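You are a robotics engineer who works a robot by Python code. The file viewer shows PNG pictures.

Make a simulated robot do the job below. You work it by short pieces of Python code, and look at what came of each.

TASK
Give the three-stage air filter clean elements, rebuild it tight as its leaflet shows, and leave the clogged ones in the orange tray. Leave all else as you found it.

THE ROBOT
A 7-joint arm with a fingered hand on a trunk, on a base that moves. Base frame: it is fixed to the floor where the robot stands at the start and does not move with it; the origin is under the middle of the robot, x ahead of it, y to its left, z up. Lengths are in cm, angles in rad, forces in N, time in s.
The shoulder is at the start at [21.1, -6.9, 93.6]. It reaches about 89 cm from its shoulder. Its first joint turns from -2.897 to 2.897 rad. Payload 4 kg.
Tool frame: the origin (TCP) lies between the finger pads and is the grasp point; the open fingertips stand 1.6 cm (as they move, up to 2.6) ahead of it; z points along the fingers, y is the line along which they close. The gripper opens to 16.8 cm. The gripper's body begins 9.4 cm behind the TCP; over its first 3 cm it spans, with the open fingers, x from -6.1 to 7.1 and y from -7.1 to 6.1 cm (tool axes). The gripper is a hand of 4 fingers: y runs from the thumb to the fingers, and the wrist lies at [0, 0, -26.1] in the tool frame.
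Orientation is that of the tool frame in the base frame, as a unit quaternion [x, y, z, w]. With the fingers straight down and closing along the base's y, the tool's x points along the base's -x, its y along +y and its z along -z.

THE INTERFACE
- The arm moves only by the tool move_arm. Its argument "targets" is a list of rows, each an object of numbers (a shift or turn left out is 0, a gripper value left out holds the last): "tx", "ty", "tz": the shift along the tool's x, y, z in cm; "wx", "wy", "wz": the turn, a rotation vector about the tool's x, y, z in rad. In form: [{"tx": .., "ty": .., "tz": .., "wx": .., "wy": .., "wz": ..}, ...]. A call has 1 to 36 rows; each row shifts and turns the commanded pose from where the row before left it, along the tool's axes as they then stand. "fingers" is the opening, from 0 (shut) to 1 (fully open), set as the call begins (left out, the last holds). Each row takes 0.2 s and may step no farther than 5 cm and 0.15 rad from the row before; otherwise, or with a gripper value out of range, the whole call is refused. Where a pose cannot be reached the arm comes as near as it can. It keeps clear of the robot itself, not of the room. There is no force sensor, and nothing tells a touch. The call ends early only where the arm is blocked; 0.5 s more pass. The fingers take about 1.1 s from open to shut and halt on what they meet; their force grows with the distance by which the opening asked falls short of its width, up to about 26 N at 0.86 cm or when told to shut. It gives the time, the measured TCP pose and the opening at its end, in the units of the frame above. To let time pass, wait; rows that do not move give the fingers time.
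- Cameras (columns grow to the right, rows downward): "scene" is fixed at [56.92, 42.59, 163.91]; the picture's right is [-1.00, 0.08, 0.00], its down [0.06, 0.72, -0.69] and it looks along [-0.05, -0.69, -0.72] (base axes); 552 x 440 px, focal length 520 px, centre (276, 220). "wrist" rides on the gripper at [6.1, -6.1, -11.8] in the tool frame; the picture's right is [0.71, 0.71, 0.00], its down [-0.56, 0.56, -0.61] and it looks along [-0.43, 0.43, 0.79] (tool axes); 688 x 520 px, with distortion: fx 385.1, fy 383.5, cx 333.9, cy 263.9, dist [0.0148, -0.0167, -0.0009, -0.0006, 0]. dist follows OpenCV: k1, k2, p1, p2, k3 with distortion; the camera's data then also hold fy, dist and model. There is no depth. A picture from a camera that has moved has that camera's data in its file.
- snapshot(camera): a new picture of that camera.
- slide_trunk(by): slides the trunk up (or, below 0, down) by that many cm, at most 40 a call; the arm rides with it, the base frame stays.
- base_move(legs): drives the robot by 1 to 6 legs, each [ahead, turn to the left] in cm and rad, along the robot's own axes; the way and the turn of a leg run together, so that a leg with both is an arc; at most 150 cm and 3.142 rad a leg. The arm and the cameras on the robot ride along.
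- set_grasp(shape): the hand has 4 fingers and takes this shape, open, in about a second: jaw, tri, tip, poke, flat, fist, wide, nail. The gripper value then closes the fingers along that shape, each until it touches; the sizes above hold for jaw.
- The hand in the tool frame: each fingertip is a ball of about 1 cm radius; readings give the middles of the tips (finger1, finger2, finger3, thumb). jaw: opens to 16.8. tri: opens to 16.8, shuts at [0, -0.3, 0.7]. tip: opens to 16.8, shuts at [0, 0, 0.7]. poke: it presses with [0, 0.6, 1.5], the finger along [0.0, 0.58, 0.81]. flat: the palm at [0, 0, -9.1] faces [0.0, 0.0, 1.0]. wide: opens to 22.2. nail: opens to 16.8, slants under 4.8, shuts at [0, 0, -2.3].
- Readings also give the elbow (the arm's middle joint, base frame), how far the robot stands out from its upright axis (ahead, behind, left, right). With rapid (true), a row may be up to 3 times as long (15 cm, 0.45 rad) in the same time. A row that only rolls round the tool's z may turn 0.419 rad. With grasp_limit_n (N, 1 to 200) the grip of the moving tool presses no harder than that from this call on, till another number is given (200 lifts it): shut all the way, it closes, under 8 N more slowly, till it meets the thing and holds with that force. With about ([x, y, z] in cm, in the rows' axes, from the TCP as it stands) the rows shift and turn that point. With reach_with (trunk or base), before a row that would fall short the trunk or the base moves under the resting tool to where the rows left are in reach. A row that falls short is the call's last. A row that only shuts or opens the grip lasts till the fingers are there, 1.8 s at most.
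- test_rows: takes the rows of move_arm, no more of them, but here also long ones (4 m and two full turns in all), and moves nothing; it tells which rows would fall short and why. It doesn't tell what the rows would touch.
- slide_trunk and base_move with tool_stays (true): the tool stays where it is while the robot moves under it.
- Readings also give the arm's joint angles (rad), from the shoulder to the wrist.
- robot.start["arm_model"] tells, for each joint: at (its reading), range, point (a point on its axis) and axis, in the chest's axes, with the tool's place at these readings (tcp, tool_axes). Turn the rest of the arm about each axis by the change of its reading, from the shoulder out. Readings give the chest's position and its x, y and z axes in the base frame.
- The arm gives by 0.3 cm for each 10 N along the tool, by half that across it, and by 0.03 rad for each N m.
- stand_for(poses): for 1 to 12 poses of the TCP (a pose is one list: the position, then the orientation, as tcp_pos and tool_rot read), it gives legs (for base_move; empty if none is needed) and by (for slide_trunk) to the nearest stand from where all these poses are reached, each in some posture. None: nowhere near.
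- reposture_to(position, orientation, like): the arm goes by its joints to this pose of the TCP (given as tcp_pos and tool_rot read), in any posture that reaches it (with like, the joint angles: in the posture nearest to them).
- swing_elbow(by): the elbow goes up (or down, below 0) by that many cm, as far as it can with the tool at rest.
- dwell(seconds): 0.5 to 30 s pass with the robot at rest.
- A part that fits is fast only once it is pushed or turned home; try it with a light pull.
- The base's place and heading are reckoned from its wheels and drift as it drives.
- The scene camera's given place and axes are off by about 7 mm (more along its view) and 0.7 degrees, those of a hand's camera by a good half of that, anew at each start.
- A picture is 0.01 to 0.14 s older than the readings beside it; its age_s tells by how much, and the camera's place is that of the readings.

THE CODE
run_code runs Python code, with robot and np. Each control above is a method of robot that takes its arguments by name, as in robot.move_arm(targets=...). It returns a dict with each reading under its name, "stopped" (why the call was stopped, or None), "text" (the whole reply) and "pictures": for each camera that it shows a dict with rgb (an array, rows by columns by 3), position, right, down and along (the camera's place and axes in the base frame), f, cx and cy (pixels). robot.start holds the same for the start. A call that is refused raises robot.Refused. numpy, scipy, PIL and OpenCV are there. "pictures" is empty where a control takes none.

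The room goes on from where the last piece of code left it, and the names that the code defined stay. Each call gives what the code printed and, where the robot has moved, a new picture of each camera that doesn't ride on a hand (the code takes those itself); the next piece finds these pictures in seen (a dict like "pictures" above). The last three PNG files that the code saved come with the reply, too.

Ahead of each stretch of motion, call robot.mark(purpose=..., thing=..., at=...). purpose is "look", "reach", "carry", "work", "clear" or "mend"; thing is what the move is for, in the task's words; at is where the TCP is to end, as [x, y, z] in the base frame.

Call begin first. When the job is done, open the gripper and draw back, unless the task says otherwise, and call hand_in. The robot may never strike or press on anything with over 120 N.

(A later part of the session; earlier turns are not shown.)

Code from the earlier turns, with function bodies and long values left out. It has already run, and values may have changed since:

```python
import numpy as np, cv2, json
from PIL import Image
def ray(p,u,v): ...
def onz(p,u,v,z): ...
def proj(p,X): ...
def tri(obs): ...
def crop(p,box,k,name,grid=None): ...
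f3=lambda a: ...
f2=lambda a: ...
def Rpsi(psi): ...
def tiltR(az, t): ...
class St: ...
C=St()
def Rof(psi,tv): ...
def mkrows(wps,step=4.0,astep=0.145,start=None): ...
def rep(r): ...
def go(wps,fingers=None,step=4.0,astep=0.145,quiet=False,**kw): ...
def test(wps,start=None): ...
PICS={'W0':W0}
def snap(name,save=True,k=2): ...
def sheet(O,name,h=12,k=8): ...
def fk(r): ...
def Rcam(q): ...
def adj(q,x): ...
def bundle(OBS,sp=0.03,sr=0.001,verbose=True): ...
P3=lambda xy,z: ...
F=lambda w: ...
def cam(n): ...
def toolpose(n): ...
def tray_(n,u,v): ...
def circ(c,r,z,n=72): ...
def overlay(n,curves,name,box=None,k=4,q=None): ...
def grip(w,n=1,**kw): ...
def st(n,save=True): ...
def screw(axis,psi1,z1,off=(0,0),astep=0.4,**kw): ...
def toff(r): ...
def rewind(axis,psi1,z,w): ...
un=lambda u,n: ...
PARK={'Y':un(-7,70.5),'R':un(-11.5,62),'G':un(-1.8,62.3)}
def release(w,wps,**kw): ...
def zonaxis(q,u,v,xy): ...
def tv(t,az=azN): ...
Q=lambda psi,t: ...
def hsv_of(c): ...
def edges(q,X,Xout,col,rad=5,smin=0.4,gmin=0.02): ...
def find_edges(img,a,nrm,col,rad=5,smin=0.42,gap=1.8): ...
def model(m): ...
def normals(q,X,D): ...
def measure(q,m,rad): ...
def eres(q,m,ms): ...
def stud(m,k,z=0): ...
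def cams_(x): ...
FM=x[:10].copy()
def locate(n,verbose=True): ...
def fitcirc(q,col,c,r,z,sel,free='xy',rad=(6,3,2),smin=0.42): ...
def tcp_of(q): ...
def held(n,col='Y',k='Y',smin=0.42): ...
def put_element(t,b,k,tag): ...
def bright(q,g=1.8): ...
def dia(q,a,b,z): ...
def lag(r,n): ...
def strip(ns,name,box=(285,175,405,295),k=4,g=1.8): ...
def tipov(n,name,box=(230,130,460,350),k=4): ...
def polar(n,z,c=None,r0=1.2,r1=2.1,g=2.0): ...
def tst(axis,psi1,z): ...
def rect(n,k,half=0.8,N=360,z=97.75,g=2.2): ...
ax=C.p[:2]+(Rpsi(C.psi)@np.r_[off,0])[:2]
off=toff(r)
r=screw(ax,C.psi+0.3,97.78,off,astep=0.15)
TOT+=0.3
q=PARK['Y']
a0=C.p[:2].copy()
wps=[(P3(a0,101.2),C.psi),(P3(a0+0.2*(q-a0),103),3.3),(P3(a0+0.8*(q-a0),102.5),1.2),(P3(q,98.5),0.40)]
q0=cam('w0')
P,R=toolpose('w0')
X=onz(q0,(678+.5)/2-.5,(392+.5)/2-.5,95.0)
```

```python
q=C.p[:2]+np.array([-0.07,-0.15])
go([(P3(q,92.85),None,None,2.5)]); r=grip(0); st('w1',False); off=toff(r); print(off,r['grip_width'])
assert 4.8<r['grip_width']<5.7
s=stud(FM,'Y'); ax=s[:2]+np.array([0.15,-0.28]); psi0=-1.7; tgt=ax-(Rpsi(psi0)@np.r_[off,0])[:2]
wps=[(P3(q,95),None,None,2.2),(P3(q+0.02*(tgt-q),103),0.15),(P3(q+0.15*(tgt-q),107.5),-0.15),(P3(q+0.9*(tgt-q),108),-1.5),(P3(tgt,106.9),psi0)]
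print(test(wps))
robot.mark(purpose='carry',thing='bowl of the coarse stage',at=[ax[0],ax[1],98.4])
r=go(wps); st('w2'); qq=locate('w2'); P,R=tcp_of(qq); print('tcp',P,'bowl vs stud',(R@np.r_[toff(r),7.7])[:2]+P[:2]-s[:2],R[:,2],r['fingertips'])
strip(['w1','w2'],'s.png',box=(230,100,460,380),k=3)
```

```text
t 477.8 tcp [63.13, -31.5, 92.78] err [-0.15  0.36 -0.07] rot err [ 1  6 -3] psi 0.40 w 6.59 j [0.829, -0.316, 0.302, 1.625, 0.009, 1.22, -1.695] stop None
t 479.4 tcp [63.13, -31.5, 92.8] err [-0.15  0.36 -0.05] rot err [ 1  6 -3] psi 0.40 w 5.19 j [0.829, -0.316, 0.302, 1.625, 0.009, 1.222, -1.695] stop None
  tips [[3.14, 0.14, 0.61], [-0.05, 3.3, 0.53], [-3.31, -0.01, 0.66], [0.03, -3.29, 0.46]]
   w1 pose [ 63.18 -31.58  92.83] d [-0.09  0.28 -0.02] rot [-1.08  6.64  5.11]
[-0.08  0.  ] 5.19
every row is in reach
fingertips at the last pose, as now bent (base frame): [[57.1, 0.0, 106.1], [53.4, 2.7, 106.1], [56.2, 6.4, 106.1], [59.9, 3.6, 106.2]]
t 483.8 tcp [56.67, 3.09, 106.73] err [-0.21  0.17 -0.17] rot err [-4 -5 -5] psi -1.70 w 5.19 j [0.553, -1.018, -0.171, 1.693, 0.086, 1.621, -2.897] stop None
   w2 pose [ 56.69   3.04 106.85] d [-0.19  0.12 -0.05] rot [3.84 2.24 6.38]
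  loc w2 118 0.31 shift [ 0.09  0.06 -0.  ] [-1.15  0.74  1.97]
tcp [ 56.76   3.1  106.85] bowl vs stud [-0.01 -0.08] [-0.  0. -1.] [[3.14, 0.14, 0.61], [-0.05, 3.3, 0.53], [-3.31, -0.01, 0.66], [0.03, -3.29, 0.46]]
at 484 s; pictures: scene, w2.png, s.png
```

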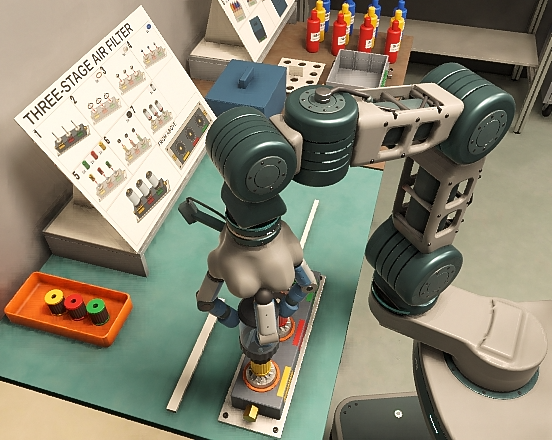

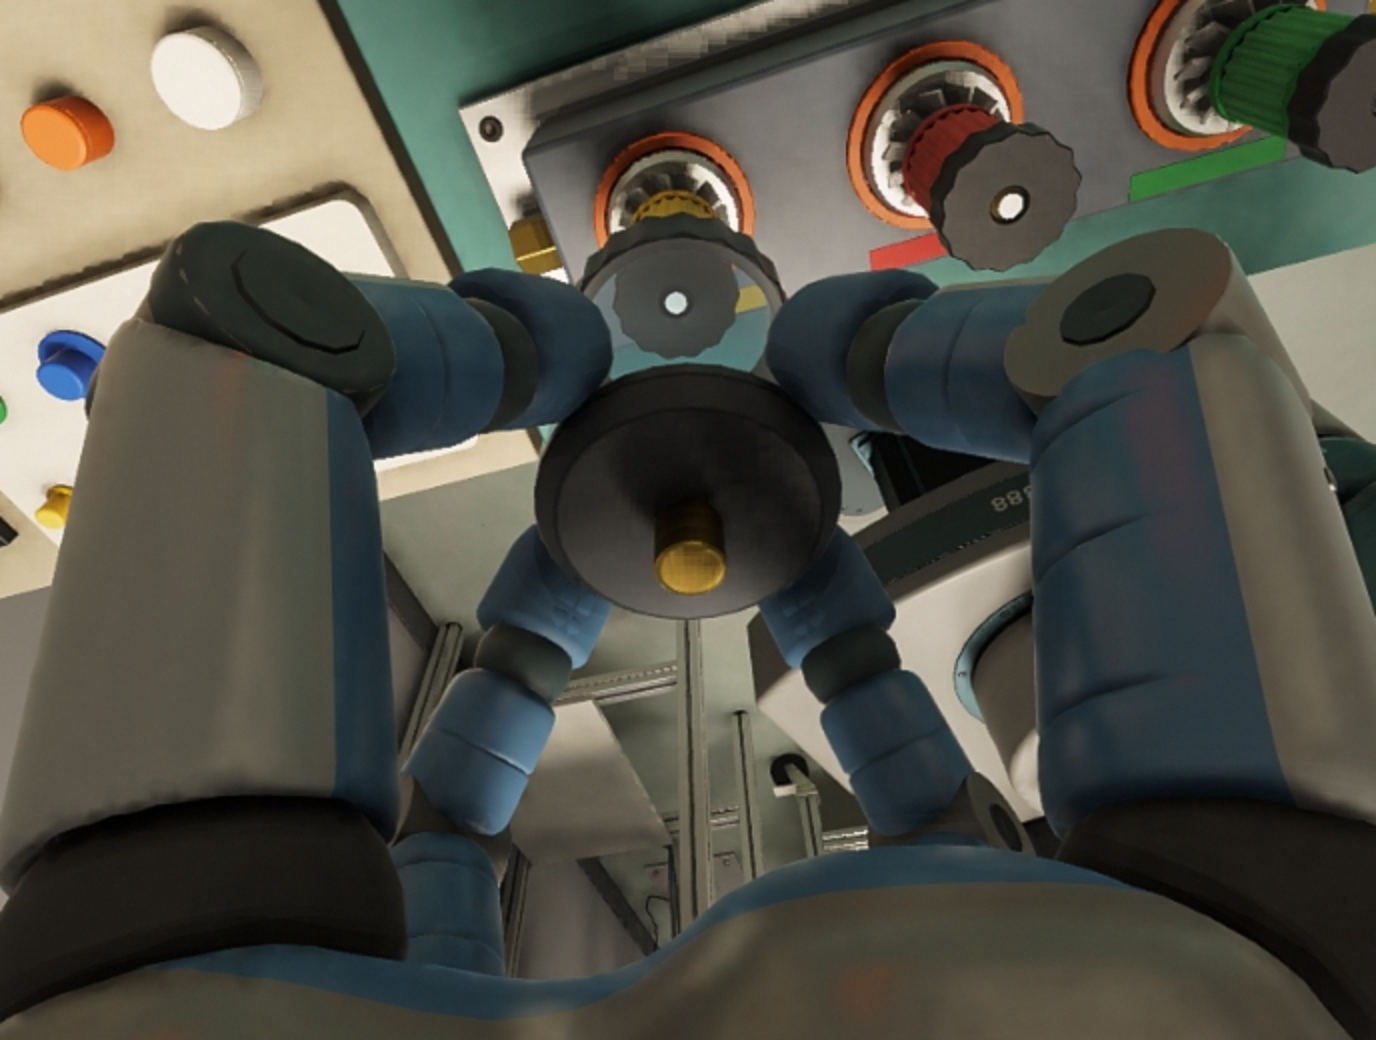

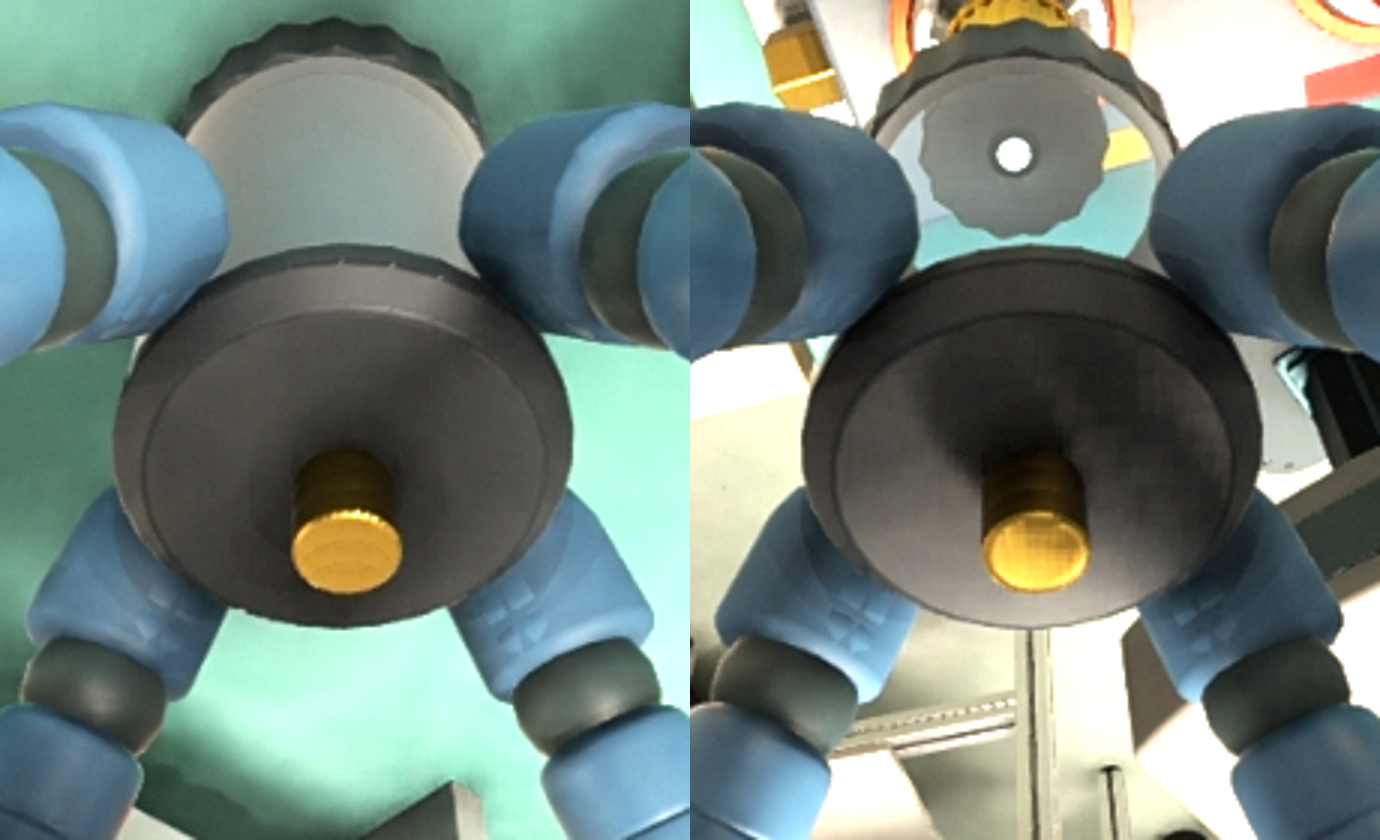

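```python
P1,R1=toolpose('w1'); q1=cam('w1')
K=onz(q1,230+346.5/3-.5,100+552.5/3-.5,95.0); print('knob',K,R1.T@(K-P1))
BT=R1.T@(P3(K,85.1)-P1); print('bottom in tool',BT)
c=P+R@BT; print('bottom now',c,c[:2]-s[:2])
overlay('w2',[circ(c,2.85,c[2]),circ(s,1.75,97.65)],'o.png',box=(270,90,410,210),k=8,q=bright(qq,1.6))
```

```text
knob [ 63.32 -31.5   95.  ] [-0.09  0.12 -2.17]
bottom in tool [-0.14  0.15  7.73]
bottom now [56.56  3.24 99.12] [-0.16 -0.05]
at 484 s; pictures: o.png
```

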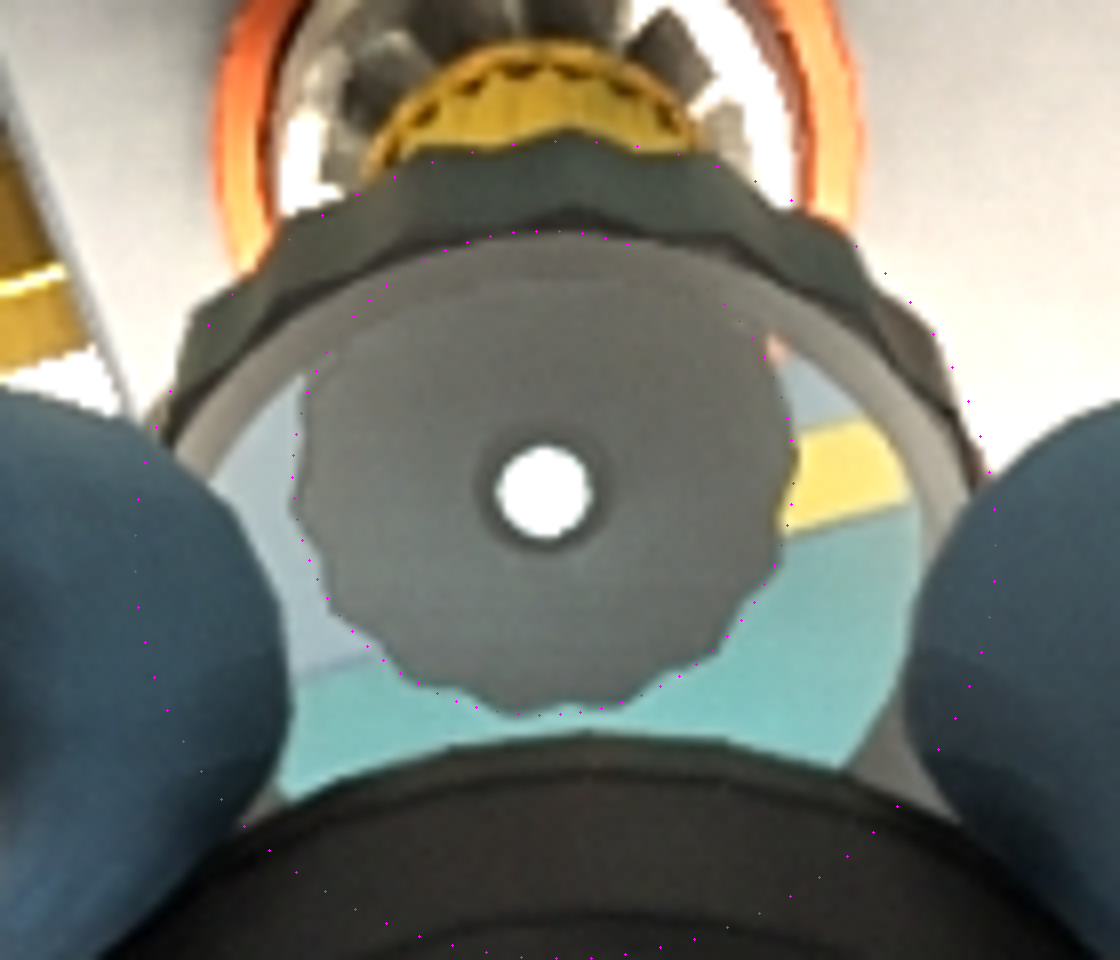

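```python
BT=BT+np.array([0.03,-0.03,0])
def bpos(n):
    qq=locate(n); P,R=tcp_of(qq); c=P+R@BT; print('  ',n,'tcp',P,'rim',c,'vs stud',c[:2]-s[:2],'tilt',R[:2,2]*1000); return c,qq
r=go([(P3(C.p[:2]+np.array([0.12,0.0]),101.0),None,None,2.0)]); st('w3',False); c,qq=bpos('w3'); print(r['fingertips'])
overlay('w3',[circ(c,2.85,c[2]),circ(s,2.85,90.3)],'o.png',box=(270,90,410,210),k=8,q=bright(qq,1.6))
```

```text
t 484.7 tcp [56.75, 3.19, 100.73] err [-0.25  0.27 -0.27] rot err [-3 -3 -2] psi -1.70 w 5.19 j [0.648, -1.11, -0.133, 1.864, -0.028, 1.412, -2.786] stop None
   w3 pose [ 56.86   3.05 100.9 ] d [-0.14  0.13 -0.1 ] rot [2.03 4.66 2.94]
  loc w3 84 0.32 shift [ 0.03  0.1  -0.02] [-2.62  1.13 -0.75]
   w3 tcp [ 56.86   3.16 100.9 ] rim [56.67  3.28 93.17] vs stud [-0.05 -0.01] tilt [-7.    3.28]
[[3.14, 0.14, 0.61], [-0.05, 3.3, 0.53], [-3.31, -0.01, 0.66], [0.03, -3.29, 0.46]]
at 485 s; pictures: scene, o.png
```

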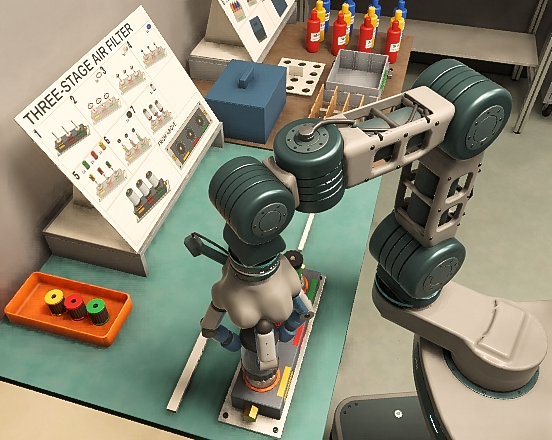

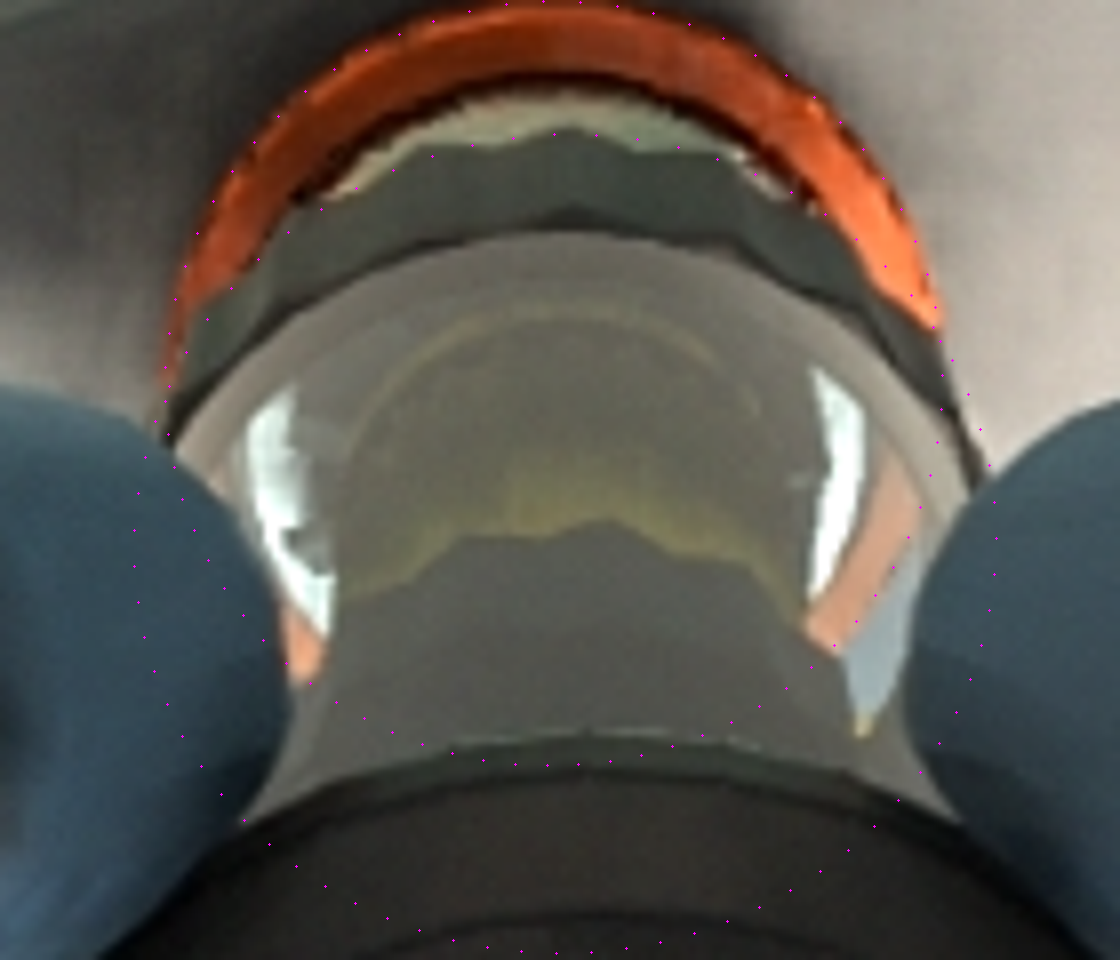

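```python
r=go([(P3(C.p[:2]+np.array([0.04,0.0]),99.3),None,None,0.9),(P3(C.p[:2]+np.array([0.04,0.0]),98.3),None,None,0.5)]); st('w4',False); c,qq=bpos('w4'); print(r['fingertips'])
strip(['w3','w4'],'s.png',box=(230,80,460,380),k=3)
```

```text
t 485.8 tcp [56.65, 3.23, 98.2] err [-0.39  0.31 -0.1 ] rot err [-7 -2 -2] psi -1.70 w 5.2 j [0.658, -1.124, -0.117, 1.937, -0.019, 1.325, -2.789] stop None
   w4 pose [56.77  3.3  98.45] d [-0.27  0.38  0.15] rot [3.09 3.1  6.85]
  loc w4 67 0.68 shift [ 0.02 -0.08 -0.08] [-1.   -0.24  3.75]
   w4 tcp [56.78  3.23 98.37] rim [56.6   3.34 90.64] vs stud [-0.12  0.05] tilt [-5.18  1.99]
[[3.14, 0.14, 0.61], [-0.05, 3.3, 0.53], [-3.31, -0.01, 0.66], [0.03, -3.29, 0.46]]
at 486 s; pictures: scene, s.png
```

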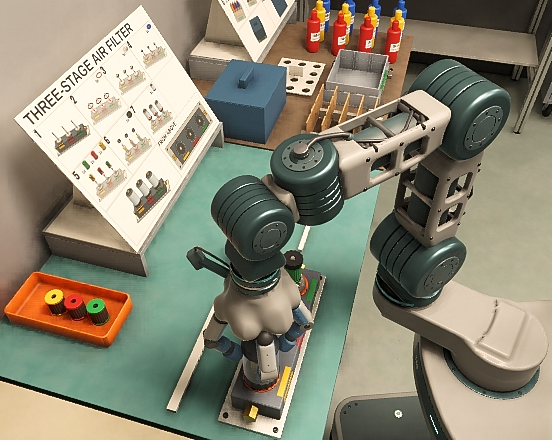

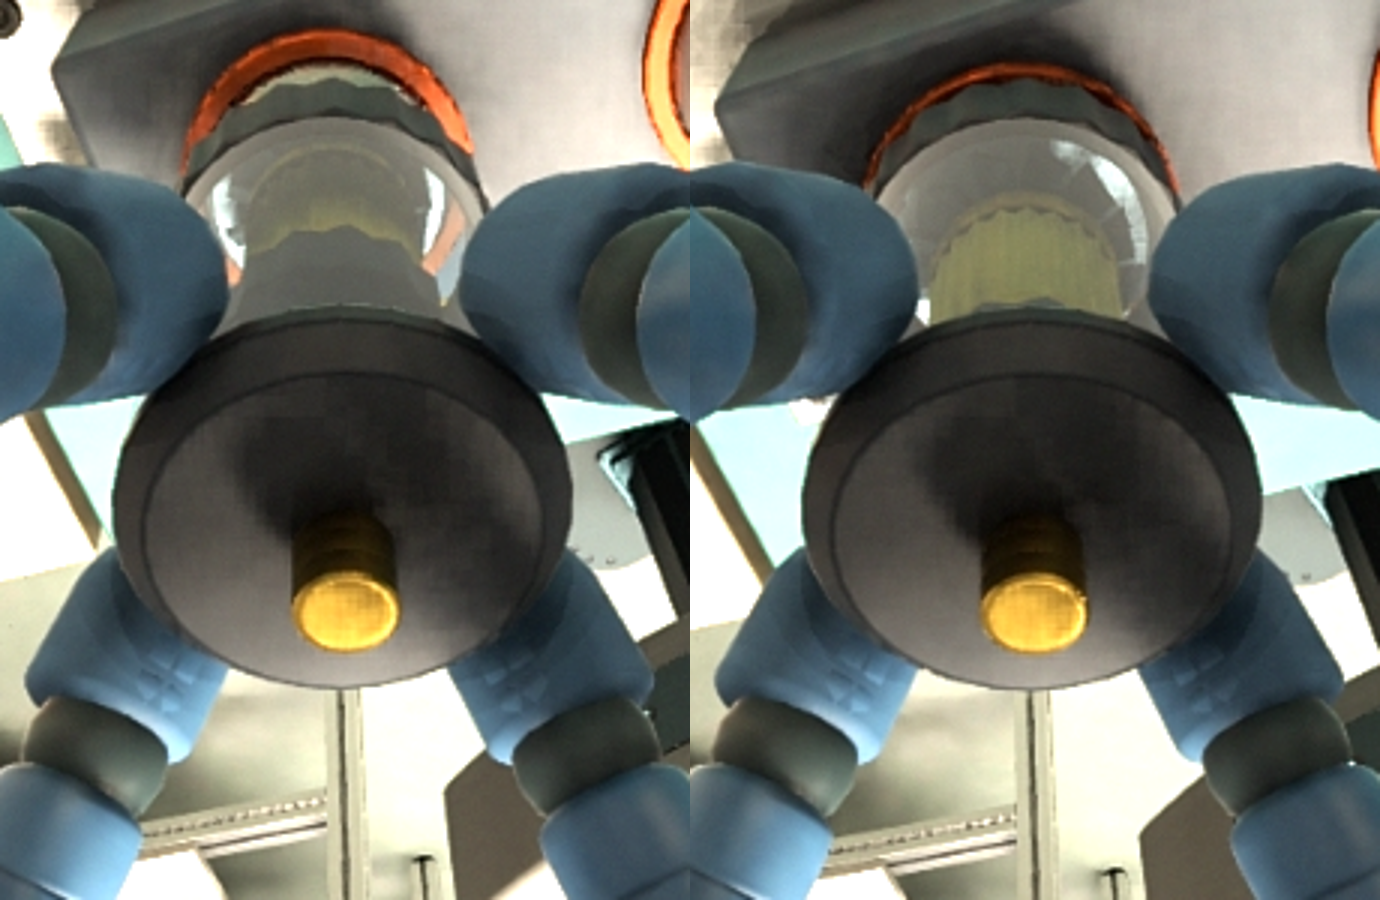

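```python
off=np.array([-0.09,0.08]); ax=C.p[:2]+(Rpsi(C.psi)@np.r_[off,0])[:2]; print(ax)
robot.mark(purpose='work',thing='bowl of the coarse stage',at=[ax[0],ax[1],97.9])
TOT=0; p0=C.psi
screw(ax,C.psi+0.9,98.27,off,astep=0.15)
r=screw(ax,4.6,98.1,off,astep=0.3,rapid=True); TOT+=C.psi-p0
st('w5',False); print(TOT,lag(r,'w5'),r['fingertips']); c,qq=bpos('w5')
strip(['w4','w5'],'s.png',box=(230,80,460,380),k=3)
```

```text
[56.95  3.  ]
t 487.5 tcp [56.61, 3.25, 98.17] err [-0.34  0.37 -0.1 ] rot err [-7  1 -7] psi -0.80 w 5.2 j [0.572, -1.019, -0.162, 1.983, -0.016, 1.326, -1.913] stop None
t 491.5 tcp [56.59, 3.39, 97.92] err [-0.45  0.47 -0.18] rot err [-3 -3 -5] psi 4.60 w 5.19 j [-0.215, 0.236, -0.36, 2.162, -0.012, 1.342, 3.012] stop None
   w5 pose [56.65  3.17 98.1 ] d [-0.4   0.25  0.  ] rot [2.79 1.33 7.48]
6.3 0.006302390798235622 [[3.14, 0.14, 0.61], [-0.05, 3.3, 0.53], [-3.31, -0.01, 0.66], [0.03, -3.29, 0.46]]
  loc w5 70 0.53 shift [0.11 0.06 0.03] [-0.23  0.4   0.03]
   w5 tcp [56.75  3.22 98.14] rim [56.6   3.34 90.41] vs stud [-0.12  0.05] tilt [-1.73  2.66]
at 491 s; pictures: scene, s.png
```

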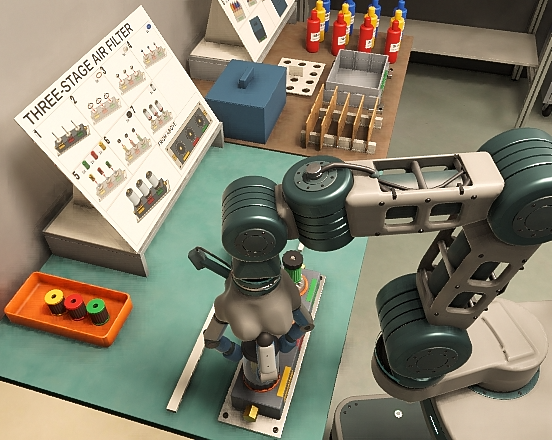

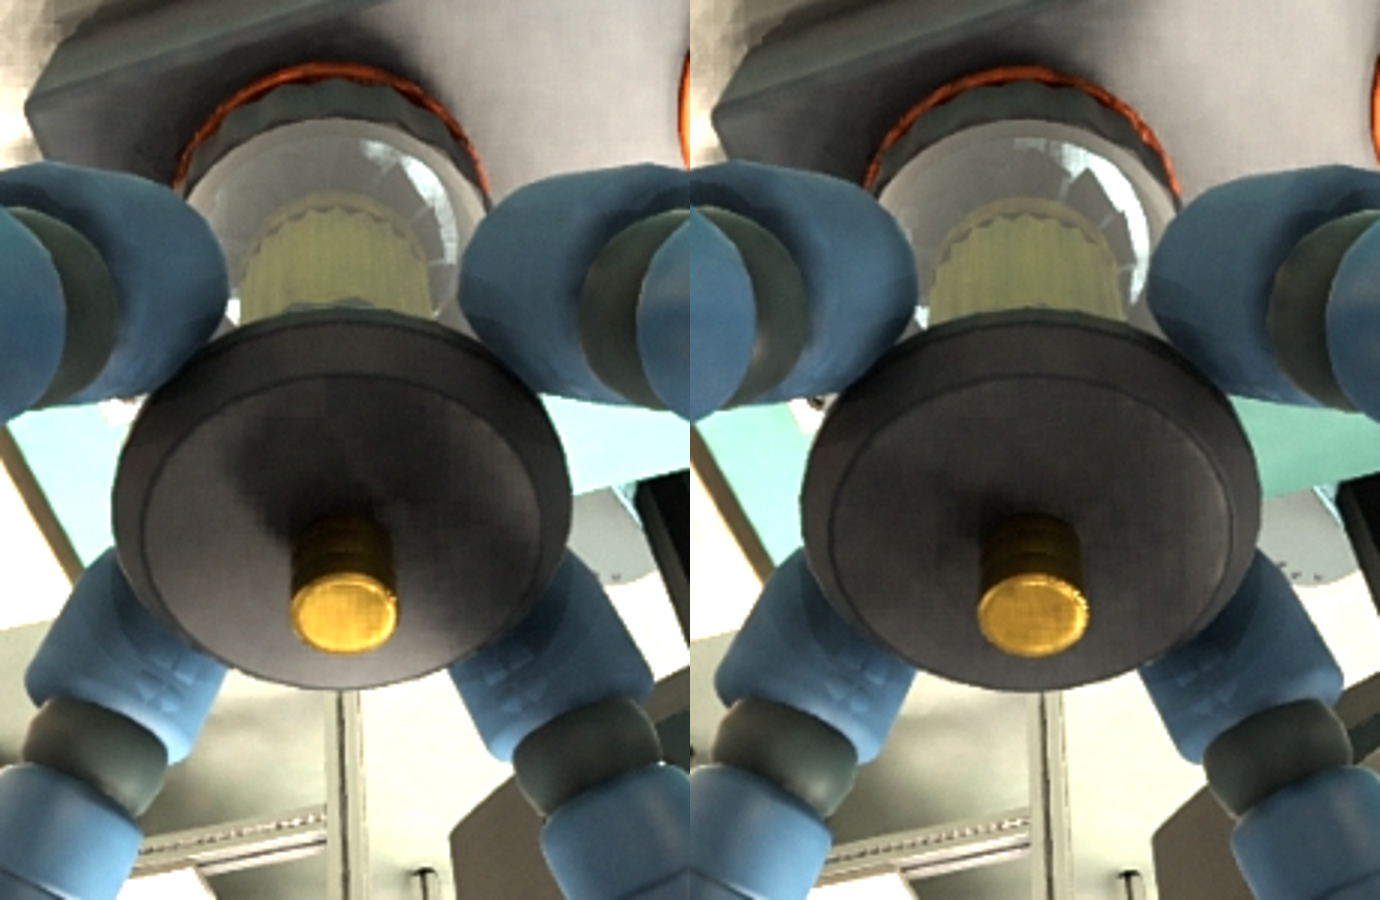

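```python
ax=np.array([56.92,3.0])
rewind(ax,-1.7,98.2,6.4); r=grip(0); off=toff(r); p0=C.psi; st('w6',False); bpos('w6')
assert np.linalg.norm(off)<0.35
r=screw(ax,4.5,98.0,off*0.7,astep=0.3,rapid=True); TOT+=C.psi-p0
st('w7',False); print(TOT,lag(r,'w7'),r['fingertips']); c,qq=bpos('w7')
strip(['w6','w7'],'s.png',box=(230,80,460,380),k=3)
```

```text
t 496.3 tcp [56.77, 3.29, 97.93] err [-0.15  0.29 -0.27] rot err [-7 -2 -1] psi -1.70 w 6.5 j [0.597, -1.051, -0.147, 1.977, -0.017, 1.314, -2.8] stop None
t 497.8 tcp [56.77, 3.26, 97.89] err [-0.15  0.26 -0.31] rot err [-10  -2  -5] psi -1.70 w 5.05 j [0.597, -1.049, -0.143, 1.977, -0.016, 1.316, -2.805] stop None
  tips [[3.2, 0.03, 0.66], [0.0, 3.41, 0.59], [-3.4, -0.01, 0.63], [0.02, -3.2, 0.5]]
   w6 pose [56.8   3.22 97.93] d [-0.12  0.22 -0.27] rot [-1.48  9.48  2.71]
  loc w6 68 0.49 shift [ 0.08 -0.01  0.04] [-2.02  0.19 -0.21]
   w6 tcp [56.85  3.23 97.99] rim [56.63  3.32 90.26] vs stud [-0.09  0.03] tilt [-11.1   -0.28]
t 502.5 tcp [56.76, 3.16, 97.73] err [-0.25  0.21 -0.27] rot err [-10   0   7] psi 4.50 w 5.05 j [-0.25, 0.286, -0.346, 2.166, 0.009, 1.33, 2.894] stop None
   w7 pose [56.9   3.19 97.83] d [-0.11  0.24 -0.17] rot [-1.41  6.9  -7.27]
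12.5 -0.007134809745275 [[3.2, 0.03, 0.66], [0.0, 3.41, 0.59], [-3.4, -0.01, 0.63], [0.02, -3.2, 0.5]]
  loc w7 67 0.51 shift [-0.03  0.03 -0.02] [-1.54  0.68 -1.43]
   w7 tcp [56.85  3.22 97.83] rim [56.65  3.3  90.1 ] vs stud [-0.07  0.02] tilt [-8.01 -0.25]
at 503 s; pictures: scene, s.png
```

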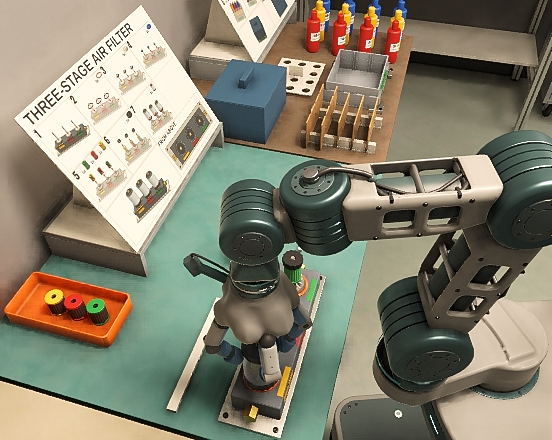

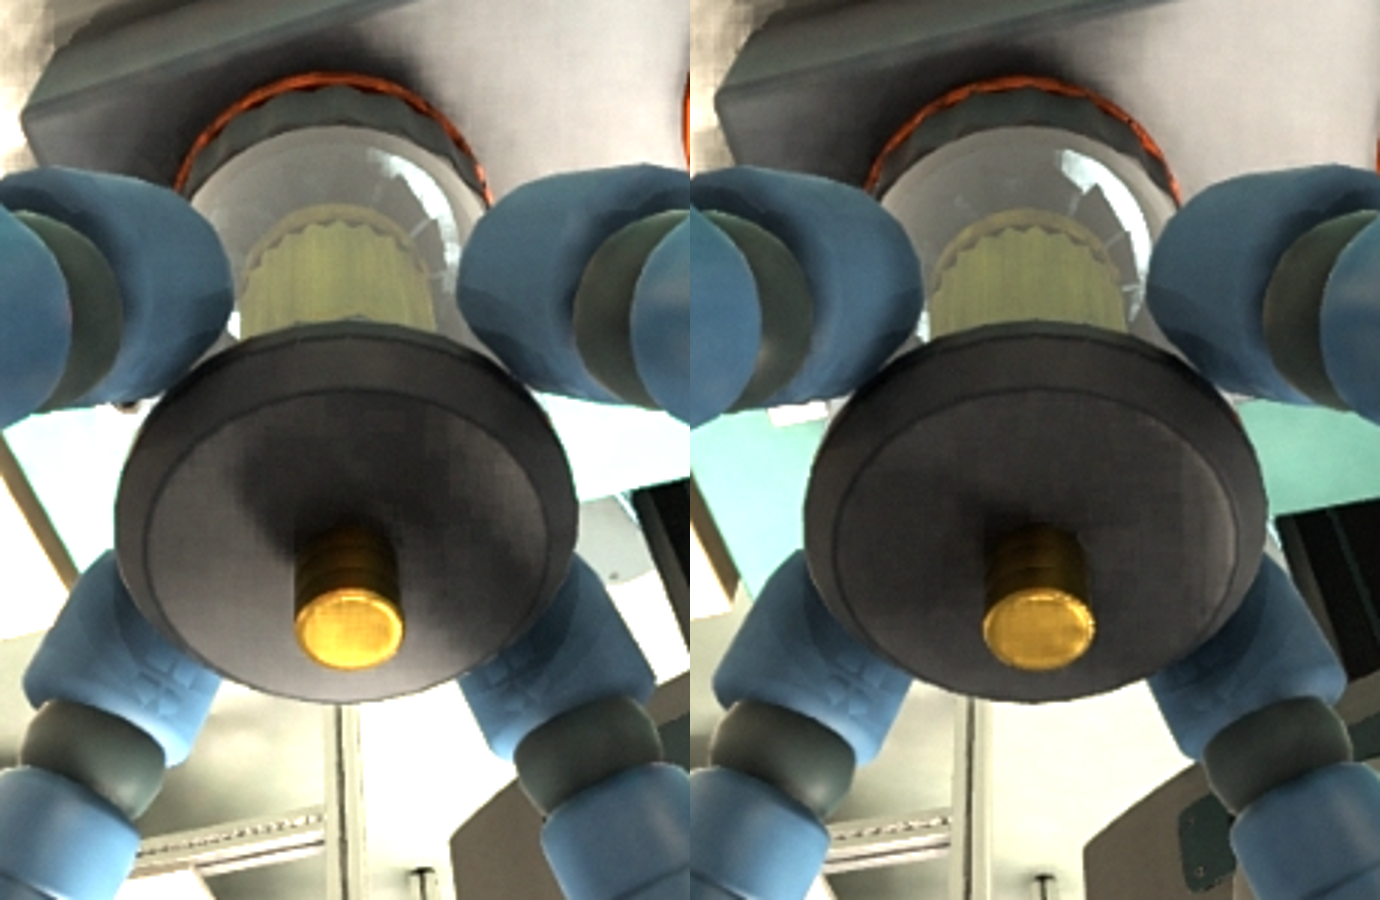

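```python
def knurl(n,k,z0=90.2,z1=91.6,g=2.2,a0=None):
    q=locate(n,False); c=stud(FM,k)[:2]; a=np.radians(np.linspace(-180,180,1440)); zz=np.linspace(z0,z1,70)
    X=np.stack([c[0]+2.85*np.cos(a)+0*zz[:,None],c[1]+2.85*np.sin(a)+0*zz[:,None],zz[:,None]+0*a],-1).reshape(-1,3)
    uv=proj(q,X).reshape(70,1440,2).astype(np.float32); im=cv2.remap(bright(q,g)['rgb'],uv[...,0],uv[...,1],cv2.INTER_CUBIC)
    d=q['position'][:2]-c; m=np.cos(a-np.arctan2(d[1],d[0]))<0.35; im[:,m]=0; return im
rewind(ax,1.6,98.1,6.4); r=grip(0); off=toff(r); snap('w8',False); print(lag(r,'w8'))
ns=['w8']
for i,d in enumerate([0.6,0.3,0.3,0.3,0.3]):
    r=screw(ax,C.psi+d,C.p[2]-0.03*d,off*0.7,astep=0.15); TOT+=d; n='w9%d'%i; snap(n,False); ns.append(n)
    l=lag(r,n); print(round(TOT,2),round(l,4),r['fingertips'])
    if l>0.028 or np.linalg.norm(toff(r)-off)>0.3: break
strip(ns,'s.png',box=(280,90,410,150),k=4,g=2.2)
```

```text
t 505.7 tcp [56.71, 3.2, 97.96] err [-0.21  0.2  -0.14] rot err [ 7 -4 -1] psi 1.60 w 6.4 j [0.215, -0.508, -0.316, 2.131, 0.009, 1.333, 0.312] stop None
t 506.8 tcp [56.7, 3.25, 97.93] err [-0.22  0.25 -0.17] rot err [ 4 -1 -1] psi 1.60 w 5.28 j [0.213, -0.508, -0.318, 2.135, 0.01, 1.33, 0.314] stop None
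  tips [[3.33, 0.03, 0.61], [0.02, 3.25, 0.59], [-3.41, 0.04, 0.6], [0.03, -3.52, 0.62]]
0.0011217631961504045
t 508.0 tcp [56.79, 3.26, 97.86] err [-0.22  0.29 -0.22] rot err [  6  -4 -21] psi 2.20 w 5.25 j [0.145, -0.387, -0.337, 2.15, -0.003, 1.333, 0.855] stop None
13.1 0.02 [[3.33, 0.02, 0.69], [0.04, 3.15, 0.61], [-3.28, 0.01, 0.61], [0.03, -3.4, 0.6]]
t 509.3 tcp [56.78, 3.27, 97.87] err [-0.22  0.33 -0.2 ] rot err [  4  -5 -40] psi 2.50 w 5.25 j [0.098, -0.307, -0.349, 2.161, -0.005, 1.337, 1.107] stop None
13.4 0.0391 [[3.21, -0.03, 0.63], [0.04, 3.15, 0.61], [-3.28, 0.01, 0.61], [0.05, -3.39, 0.43]]
at 509 s; pictures: scene, s.png
```

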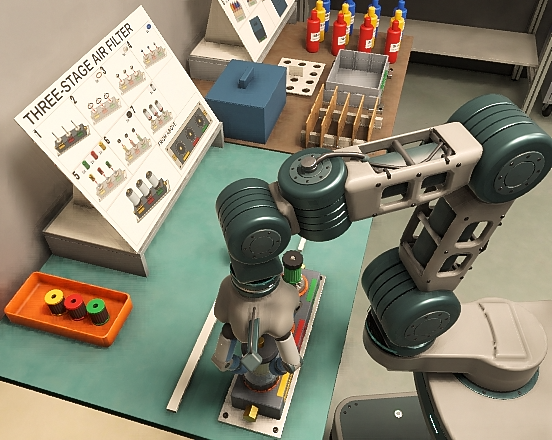

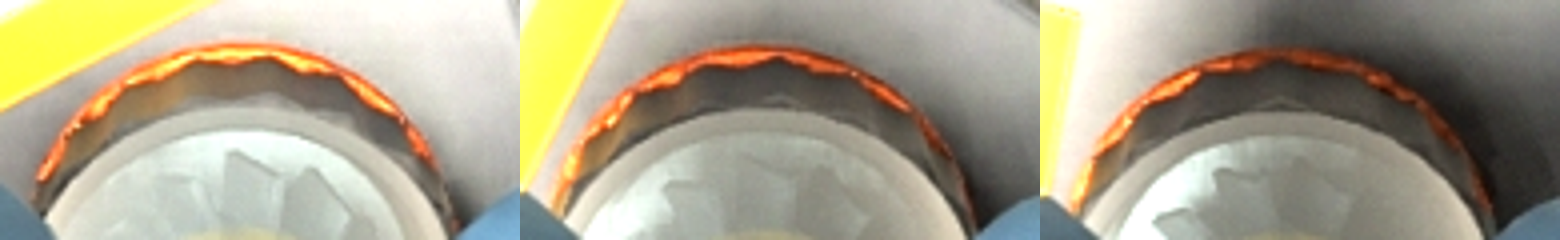

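```python
r=screw(ax,C.psi+0.2,C.p[2],off*0.7,astep=0.15); TOT+=0.2; snap('w92',False); print(TOT,lag(r,'w92'),r['fingertips'])
Image.fromarray(np.vstack([knurl(n,'Y') for n in ['w8','w90','w91','w92']])).save('pol.png')
strip(['w90','w91','w92'],'s.png',box=(280,90,410,150),k=4,g=2.2)
```

```text
t 510.2 tcp [56.77, 3.24, 97.88] err [-0.22  0.31 -0.19] rot err [  3  -3 -47] psi 2.70 w 5.26 j [0.068, -0.25, -0.358, 2.166, -0.012, 1.335, 1.276] stop None
13.6 0.04812260887645558 [[3.21, -0.03, 0.63], [0.04, 3.15, 0.61], [-3.28, 0.01, 0.61], [0.05, -3.39, 0.43]]
at 510 s; pictures: scene, pol.png, s.png
```

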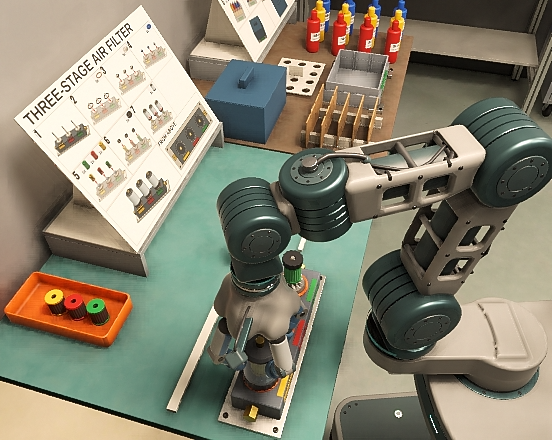

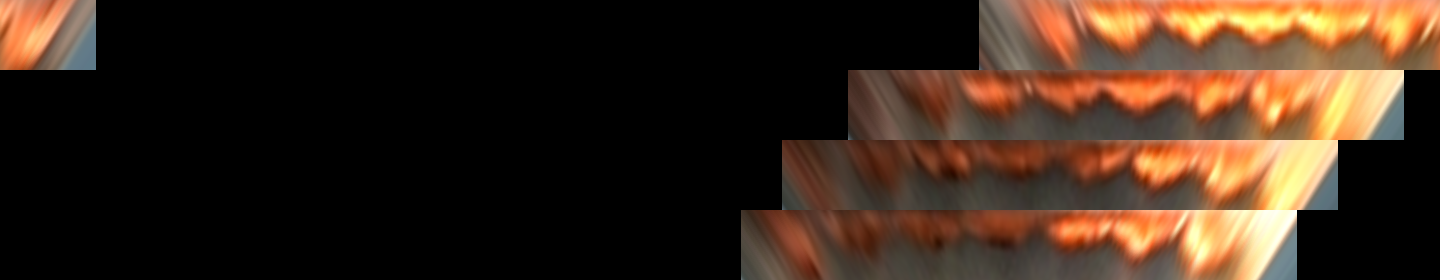

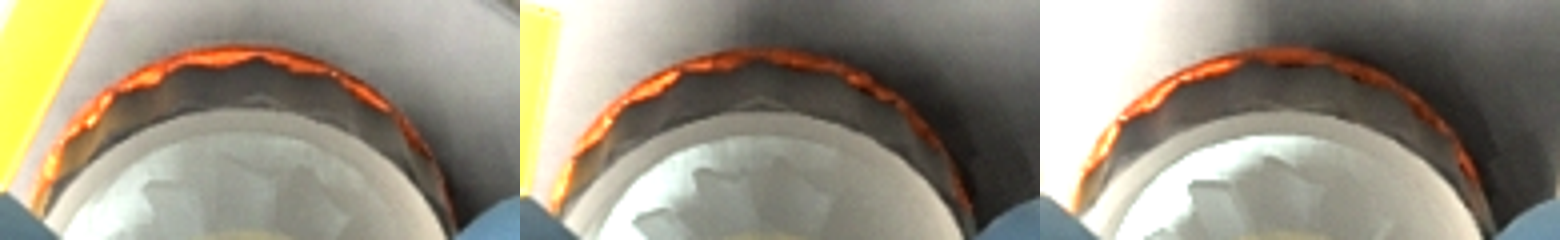

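```python
q=PARK['R']; a0=C.p[:2].copy()
wps=[(P3(a0,103.0),C.psi),(P3(a0+0.15*(q-a0),104),2.25),(P3(a0+0.8*(q-a0),102.5),0.3),(P3(q,98.5),-0.39)]
print(test(wps))
robot.mark(purpose='clear',thing='bowl of the coarse stage',at=[a0[0],a0[1],103.0])
release(6.4,wps[:1],n=2)
robot.mark(purpose='reach',thing='bowl of the fine stage',at=[q[0],q[1],92.85])
go(wps[1:]); st('x0')
```

```text
every row is in reach
fingertips at the last pose, as now bent (base frame): [[50.7, -33.8, 97.7], [52.4, -29.6, 97.7], [56.7, -31.3, 97.7], [54.9, -35.7, 97.8]]
t 512.7 tcp [56.89, 3.2, 102.72] err [-0.1   0.27 -0.28] rot err [ 3 -3 -2] psi 2.70 w 6.38 j [0.054, -0.218, -0.361, 2.0, -0.035, 1.506, 1.328] stop None
t 517.7 tcp [53.7, -32.72, 98.19] err [-0.1   0.16 -0.31] rot err [-6  1 -7] psi -0.39 w 6.43 j [1.196, -0.661, 0.084, 1.714, -0.016, 1.347, -2.485] stop None
   x0 pose [ 53.72 -32.76  98.32] d [-0.08  0.12 -0.18] rot [3.93 0.75 6.28]
at 518 s; pictures: scene, x0.png
```

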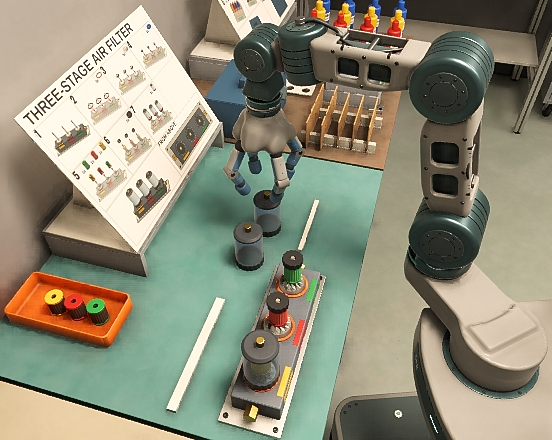

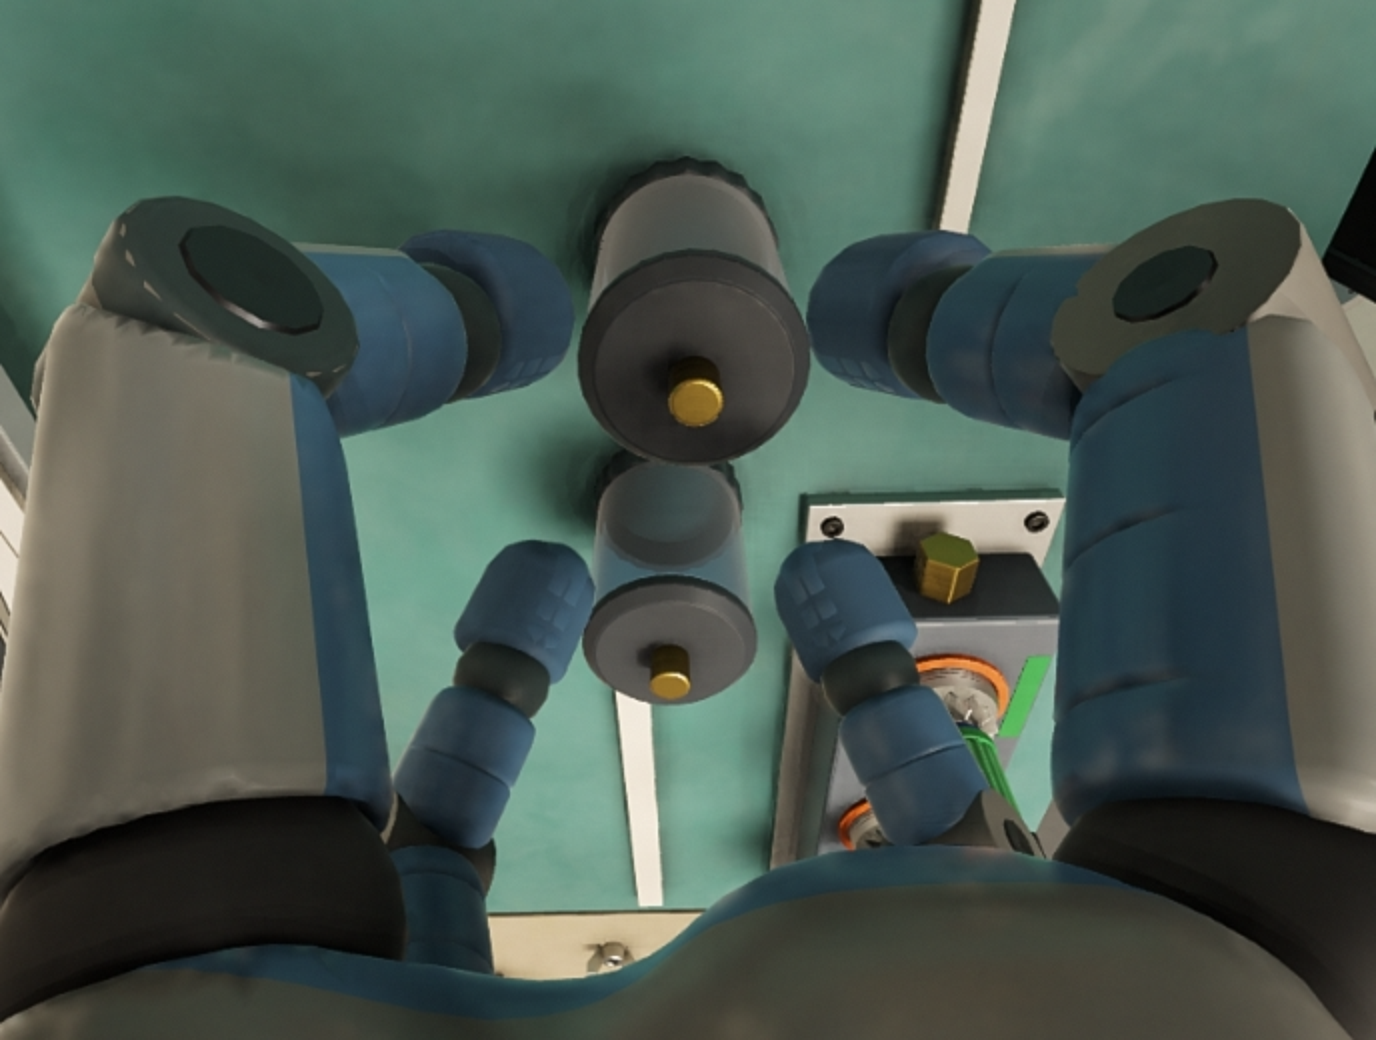

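```python
def knobpx(n,guess):
    im=PICS[n]['rgb'].astype(float); u0,v0=int(guess[0]),int(guess[1]); w=24
    sub=im[v0-w:v0+w,u0-w:u0+w]; return sub
P,R=toolpose('x0'); X=onz(cam('x0'),(696+.5)/2-.5,(401+.5)/2-.5,95.0); print(X,X[:2]-P[:2])
X3=onz(cam('x0'),(670+.5)/2-.5,(686+.5)/2-.5,95.0); print('third',X3)
q=C.p[:2]+X[:2]-P[:2]
go([(P3(q,93.1),None,None,2.5)]); r=grip(0); st('x1',False); off=toff(r); print(off,r['grip_width'])
assert 4.8<r['grip_width']<5.7
s=stud(FM,'R'); ax=s[:2]+np.array([0.2,-0.22]); psi0=-1.5; tgt=ax-(Rpsi(psi0)@np.r_[off,0])[:2]
wps=[(P3(q,95),None,None,2.2),(P3(q+0.02*(tgt-q),103),-0.6),(P3(q+0.2*(tgt-q),107.7),-0.85),(P3(q+0.9*(tgt-q),108.2),-1.4),(P3(tgt,107.1),psi0)]
print(test(wps))
robot.mark(purpose='carry',thing='bowl of the fine stage',at=[ax[0],ax[1],98.5])
r=go(wps); st('x2'); print(r['fingertips'])
strip(['x1','x2'],'s.png',box=(230,100,460,380),k=3)
```

```text
[ 53.48 -32.6   95.  ] [-0.24  0.16]
third [ 57.63 -23.97  95.  ]
t 518.8 tcp [53.4, -32.49, 92.75] err [-0.16  0.23 -0.35] rot err [-4  1 -4] psi -0.39 w 6.43 j [1.211, -0.691, 0.117, 1.866, -0.007, 1.162, -2.478] stop None
t 520.0 tcp [53.37, -32.5, 92.7] err [-0.19  0.22 -0.4 ] rot err [-4 -1 -4] psi -0.39 w 5.14 j [1.213, -0.691, 0.115, 1.868, -0.007, 1.161, -2.478] stop None
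  tips [[3.34, 0.01, 0.65], [0.08, 3.15, 0.56], [-3.25, 0.0, 0.64], [-0.04, -3.26, 0.63]]
   x1 pose [ 53.43 -32.44  92.81] d [-0.13  0.28 -0.29] rot [4.76 0.45 3.43]
[ 0.04 -0.05] 5.14
every row is in reach
fingertips at the last pose, as now bent (base frame): [[53.3, -8.3, 106.3], [50.3, -4.8, 106.3], [53.8, -1.7, 106.3], [56.8, -5.3, 106.3]]
t 522.9 tcp [53.31, -4.91, 106.9] err [-0.38  0.4  -0.2 ] rot err [-4  2 -3] psi -1.50 w 5.1 j [0.911, -1.211, -0.197, 1.717, -0.045, 1.627, -2.726] stop None
   x2 pose [ 53.46  -4.94 106.96] d [-0.23  0.37 -0.14] rot [-3.1   2.48  1.87]
[[3.34, 0.01, 0.65], [0.08, 3.15, 0.56], [-3.25, 0.0, 0.64], [-0.04, -3.26, 0.63]]
at 523 s; pictures: scene, x2.png, s.png
```

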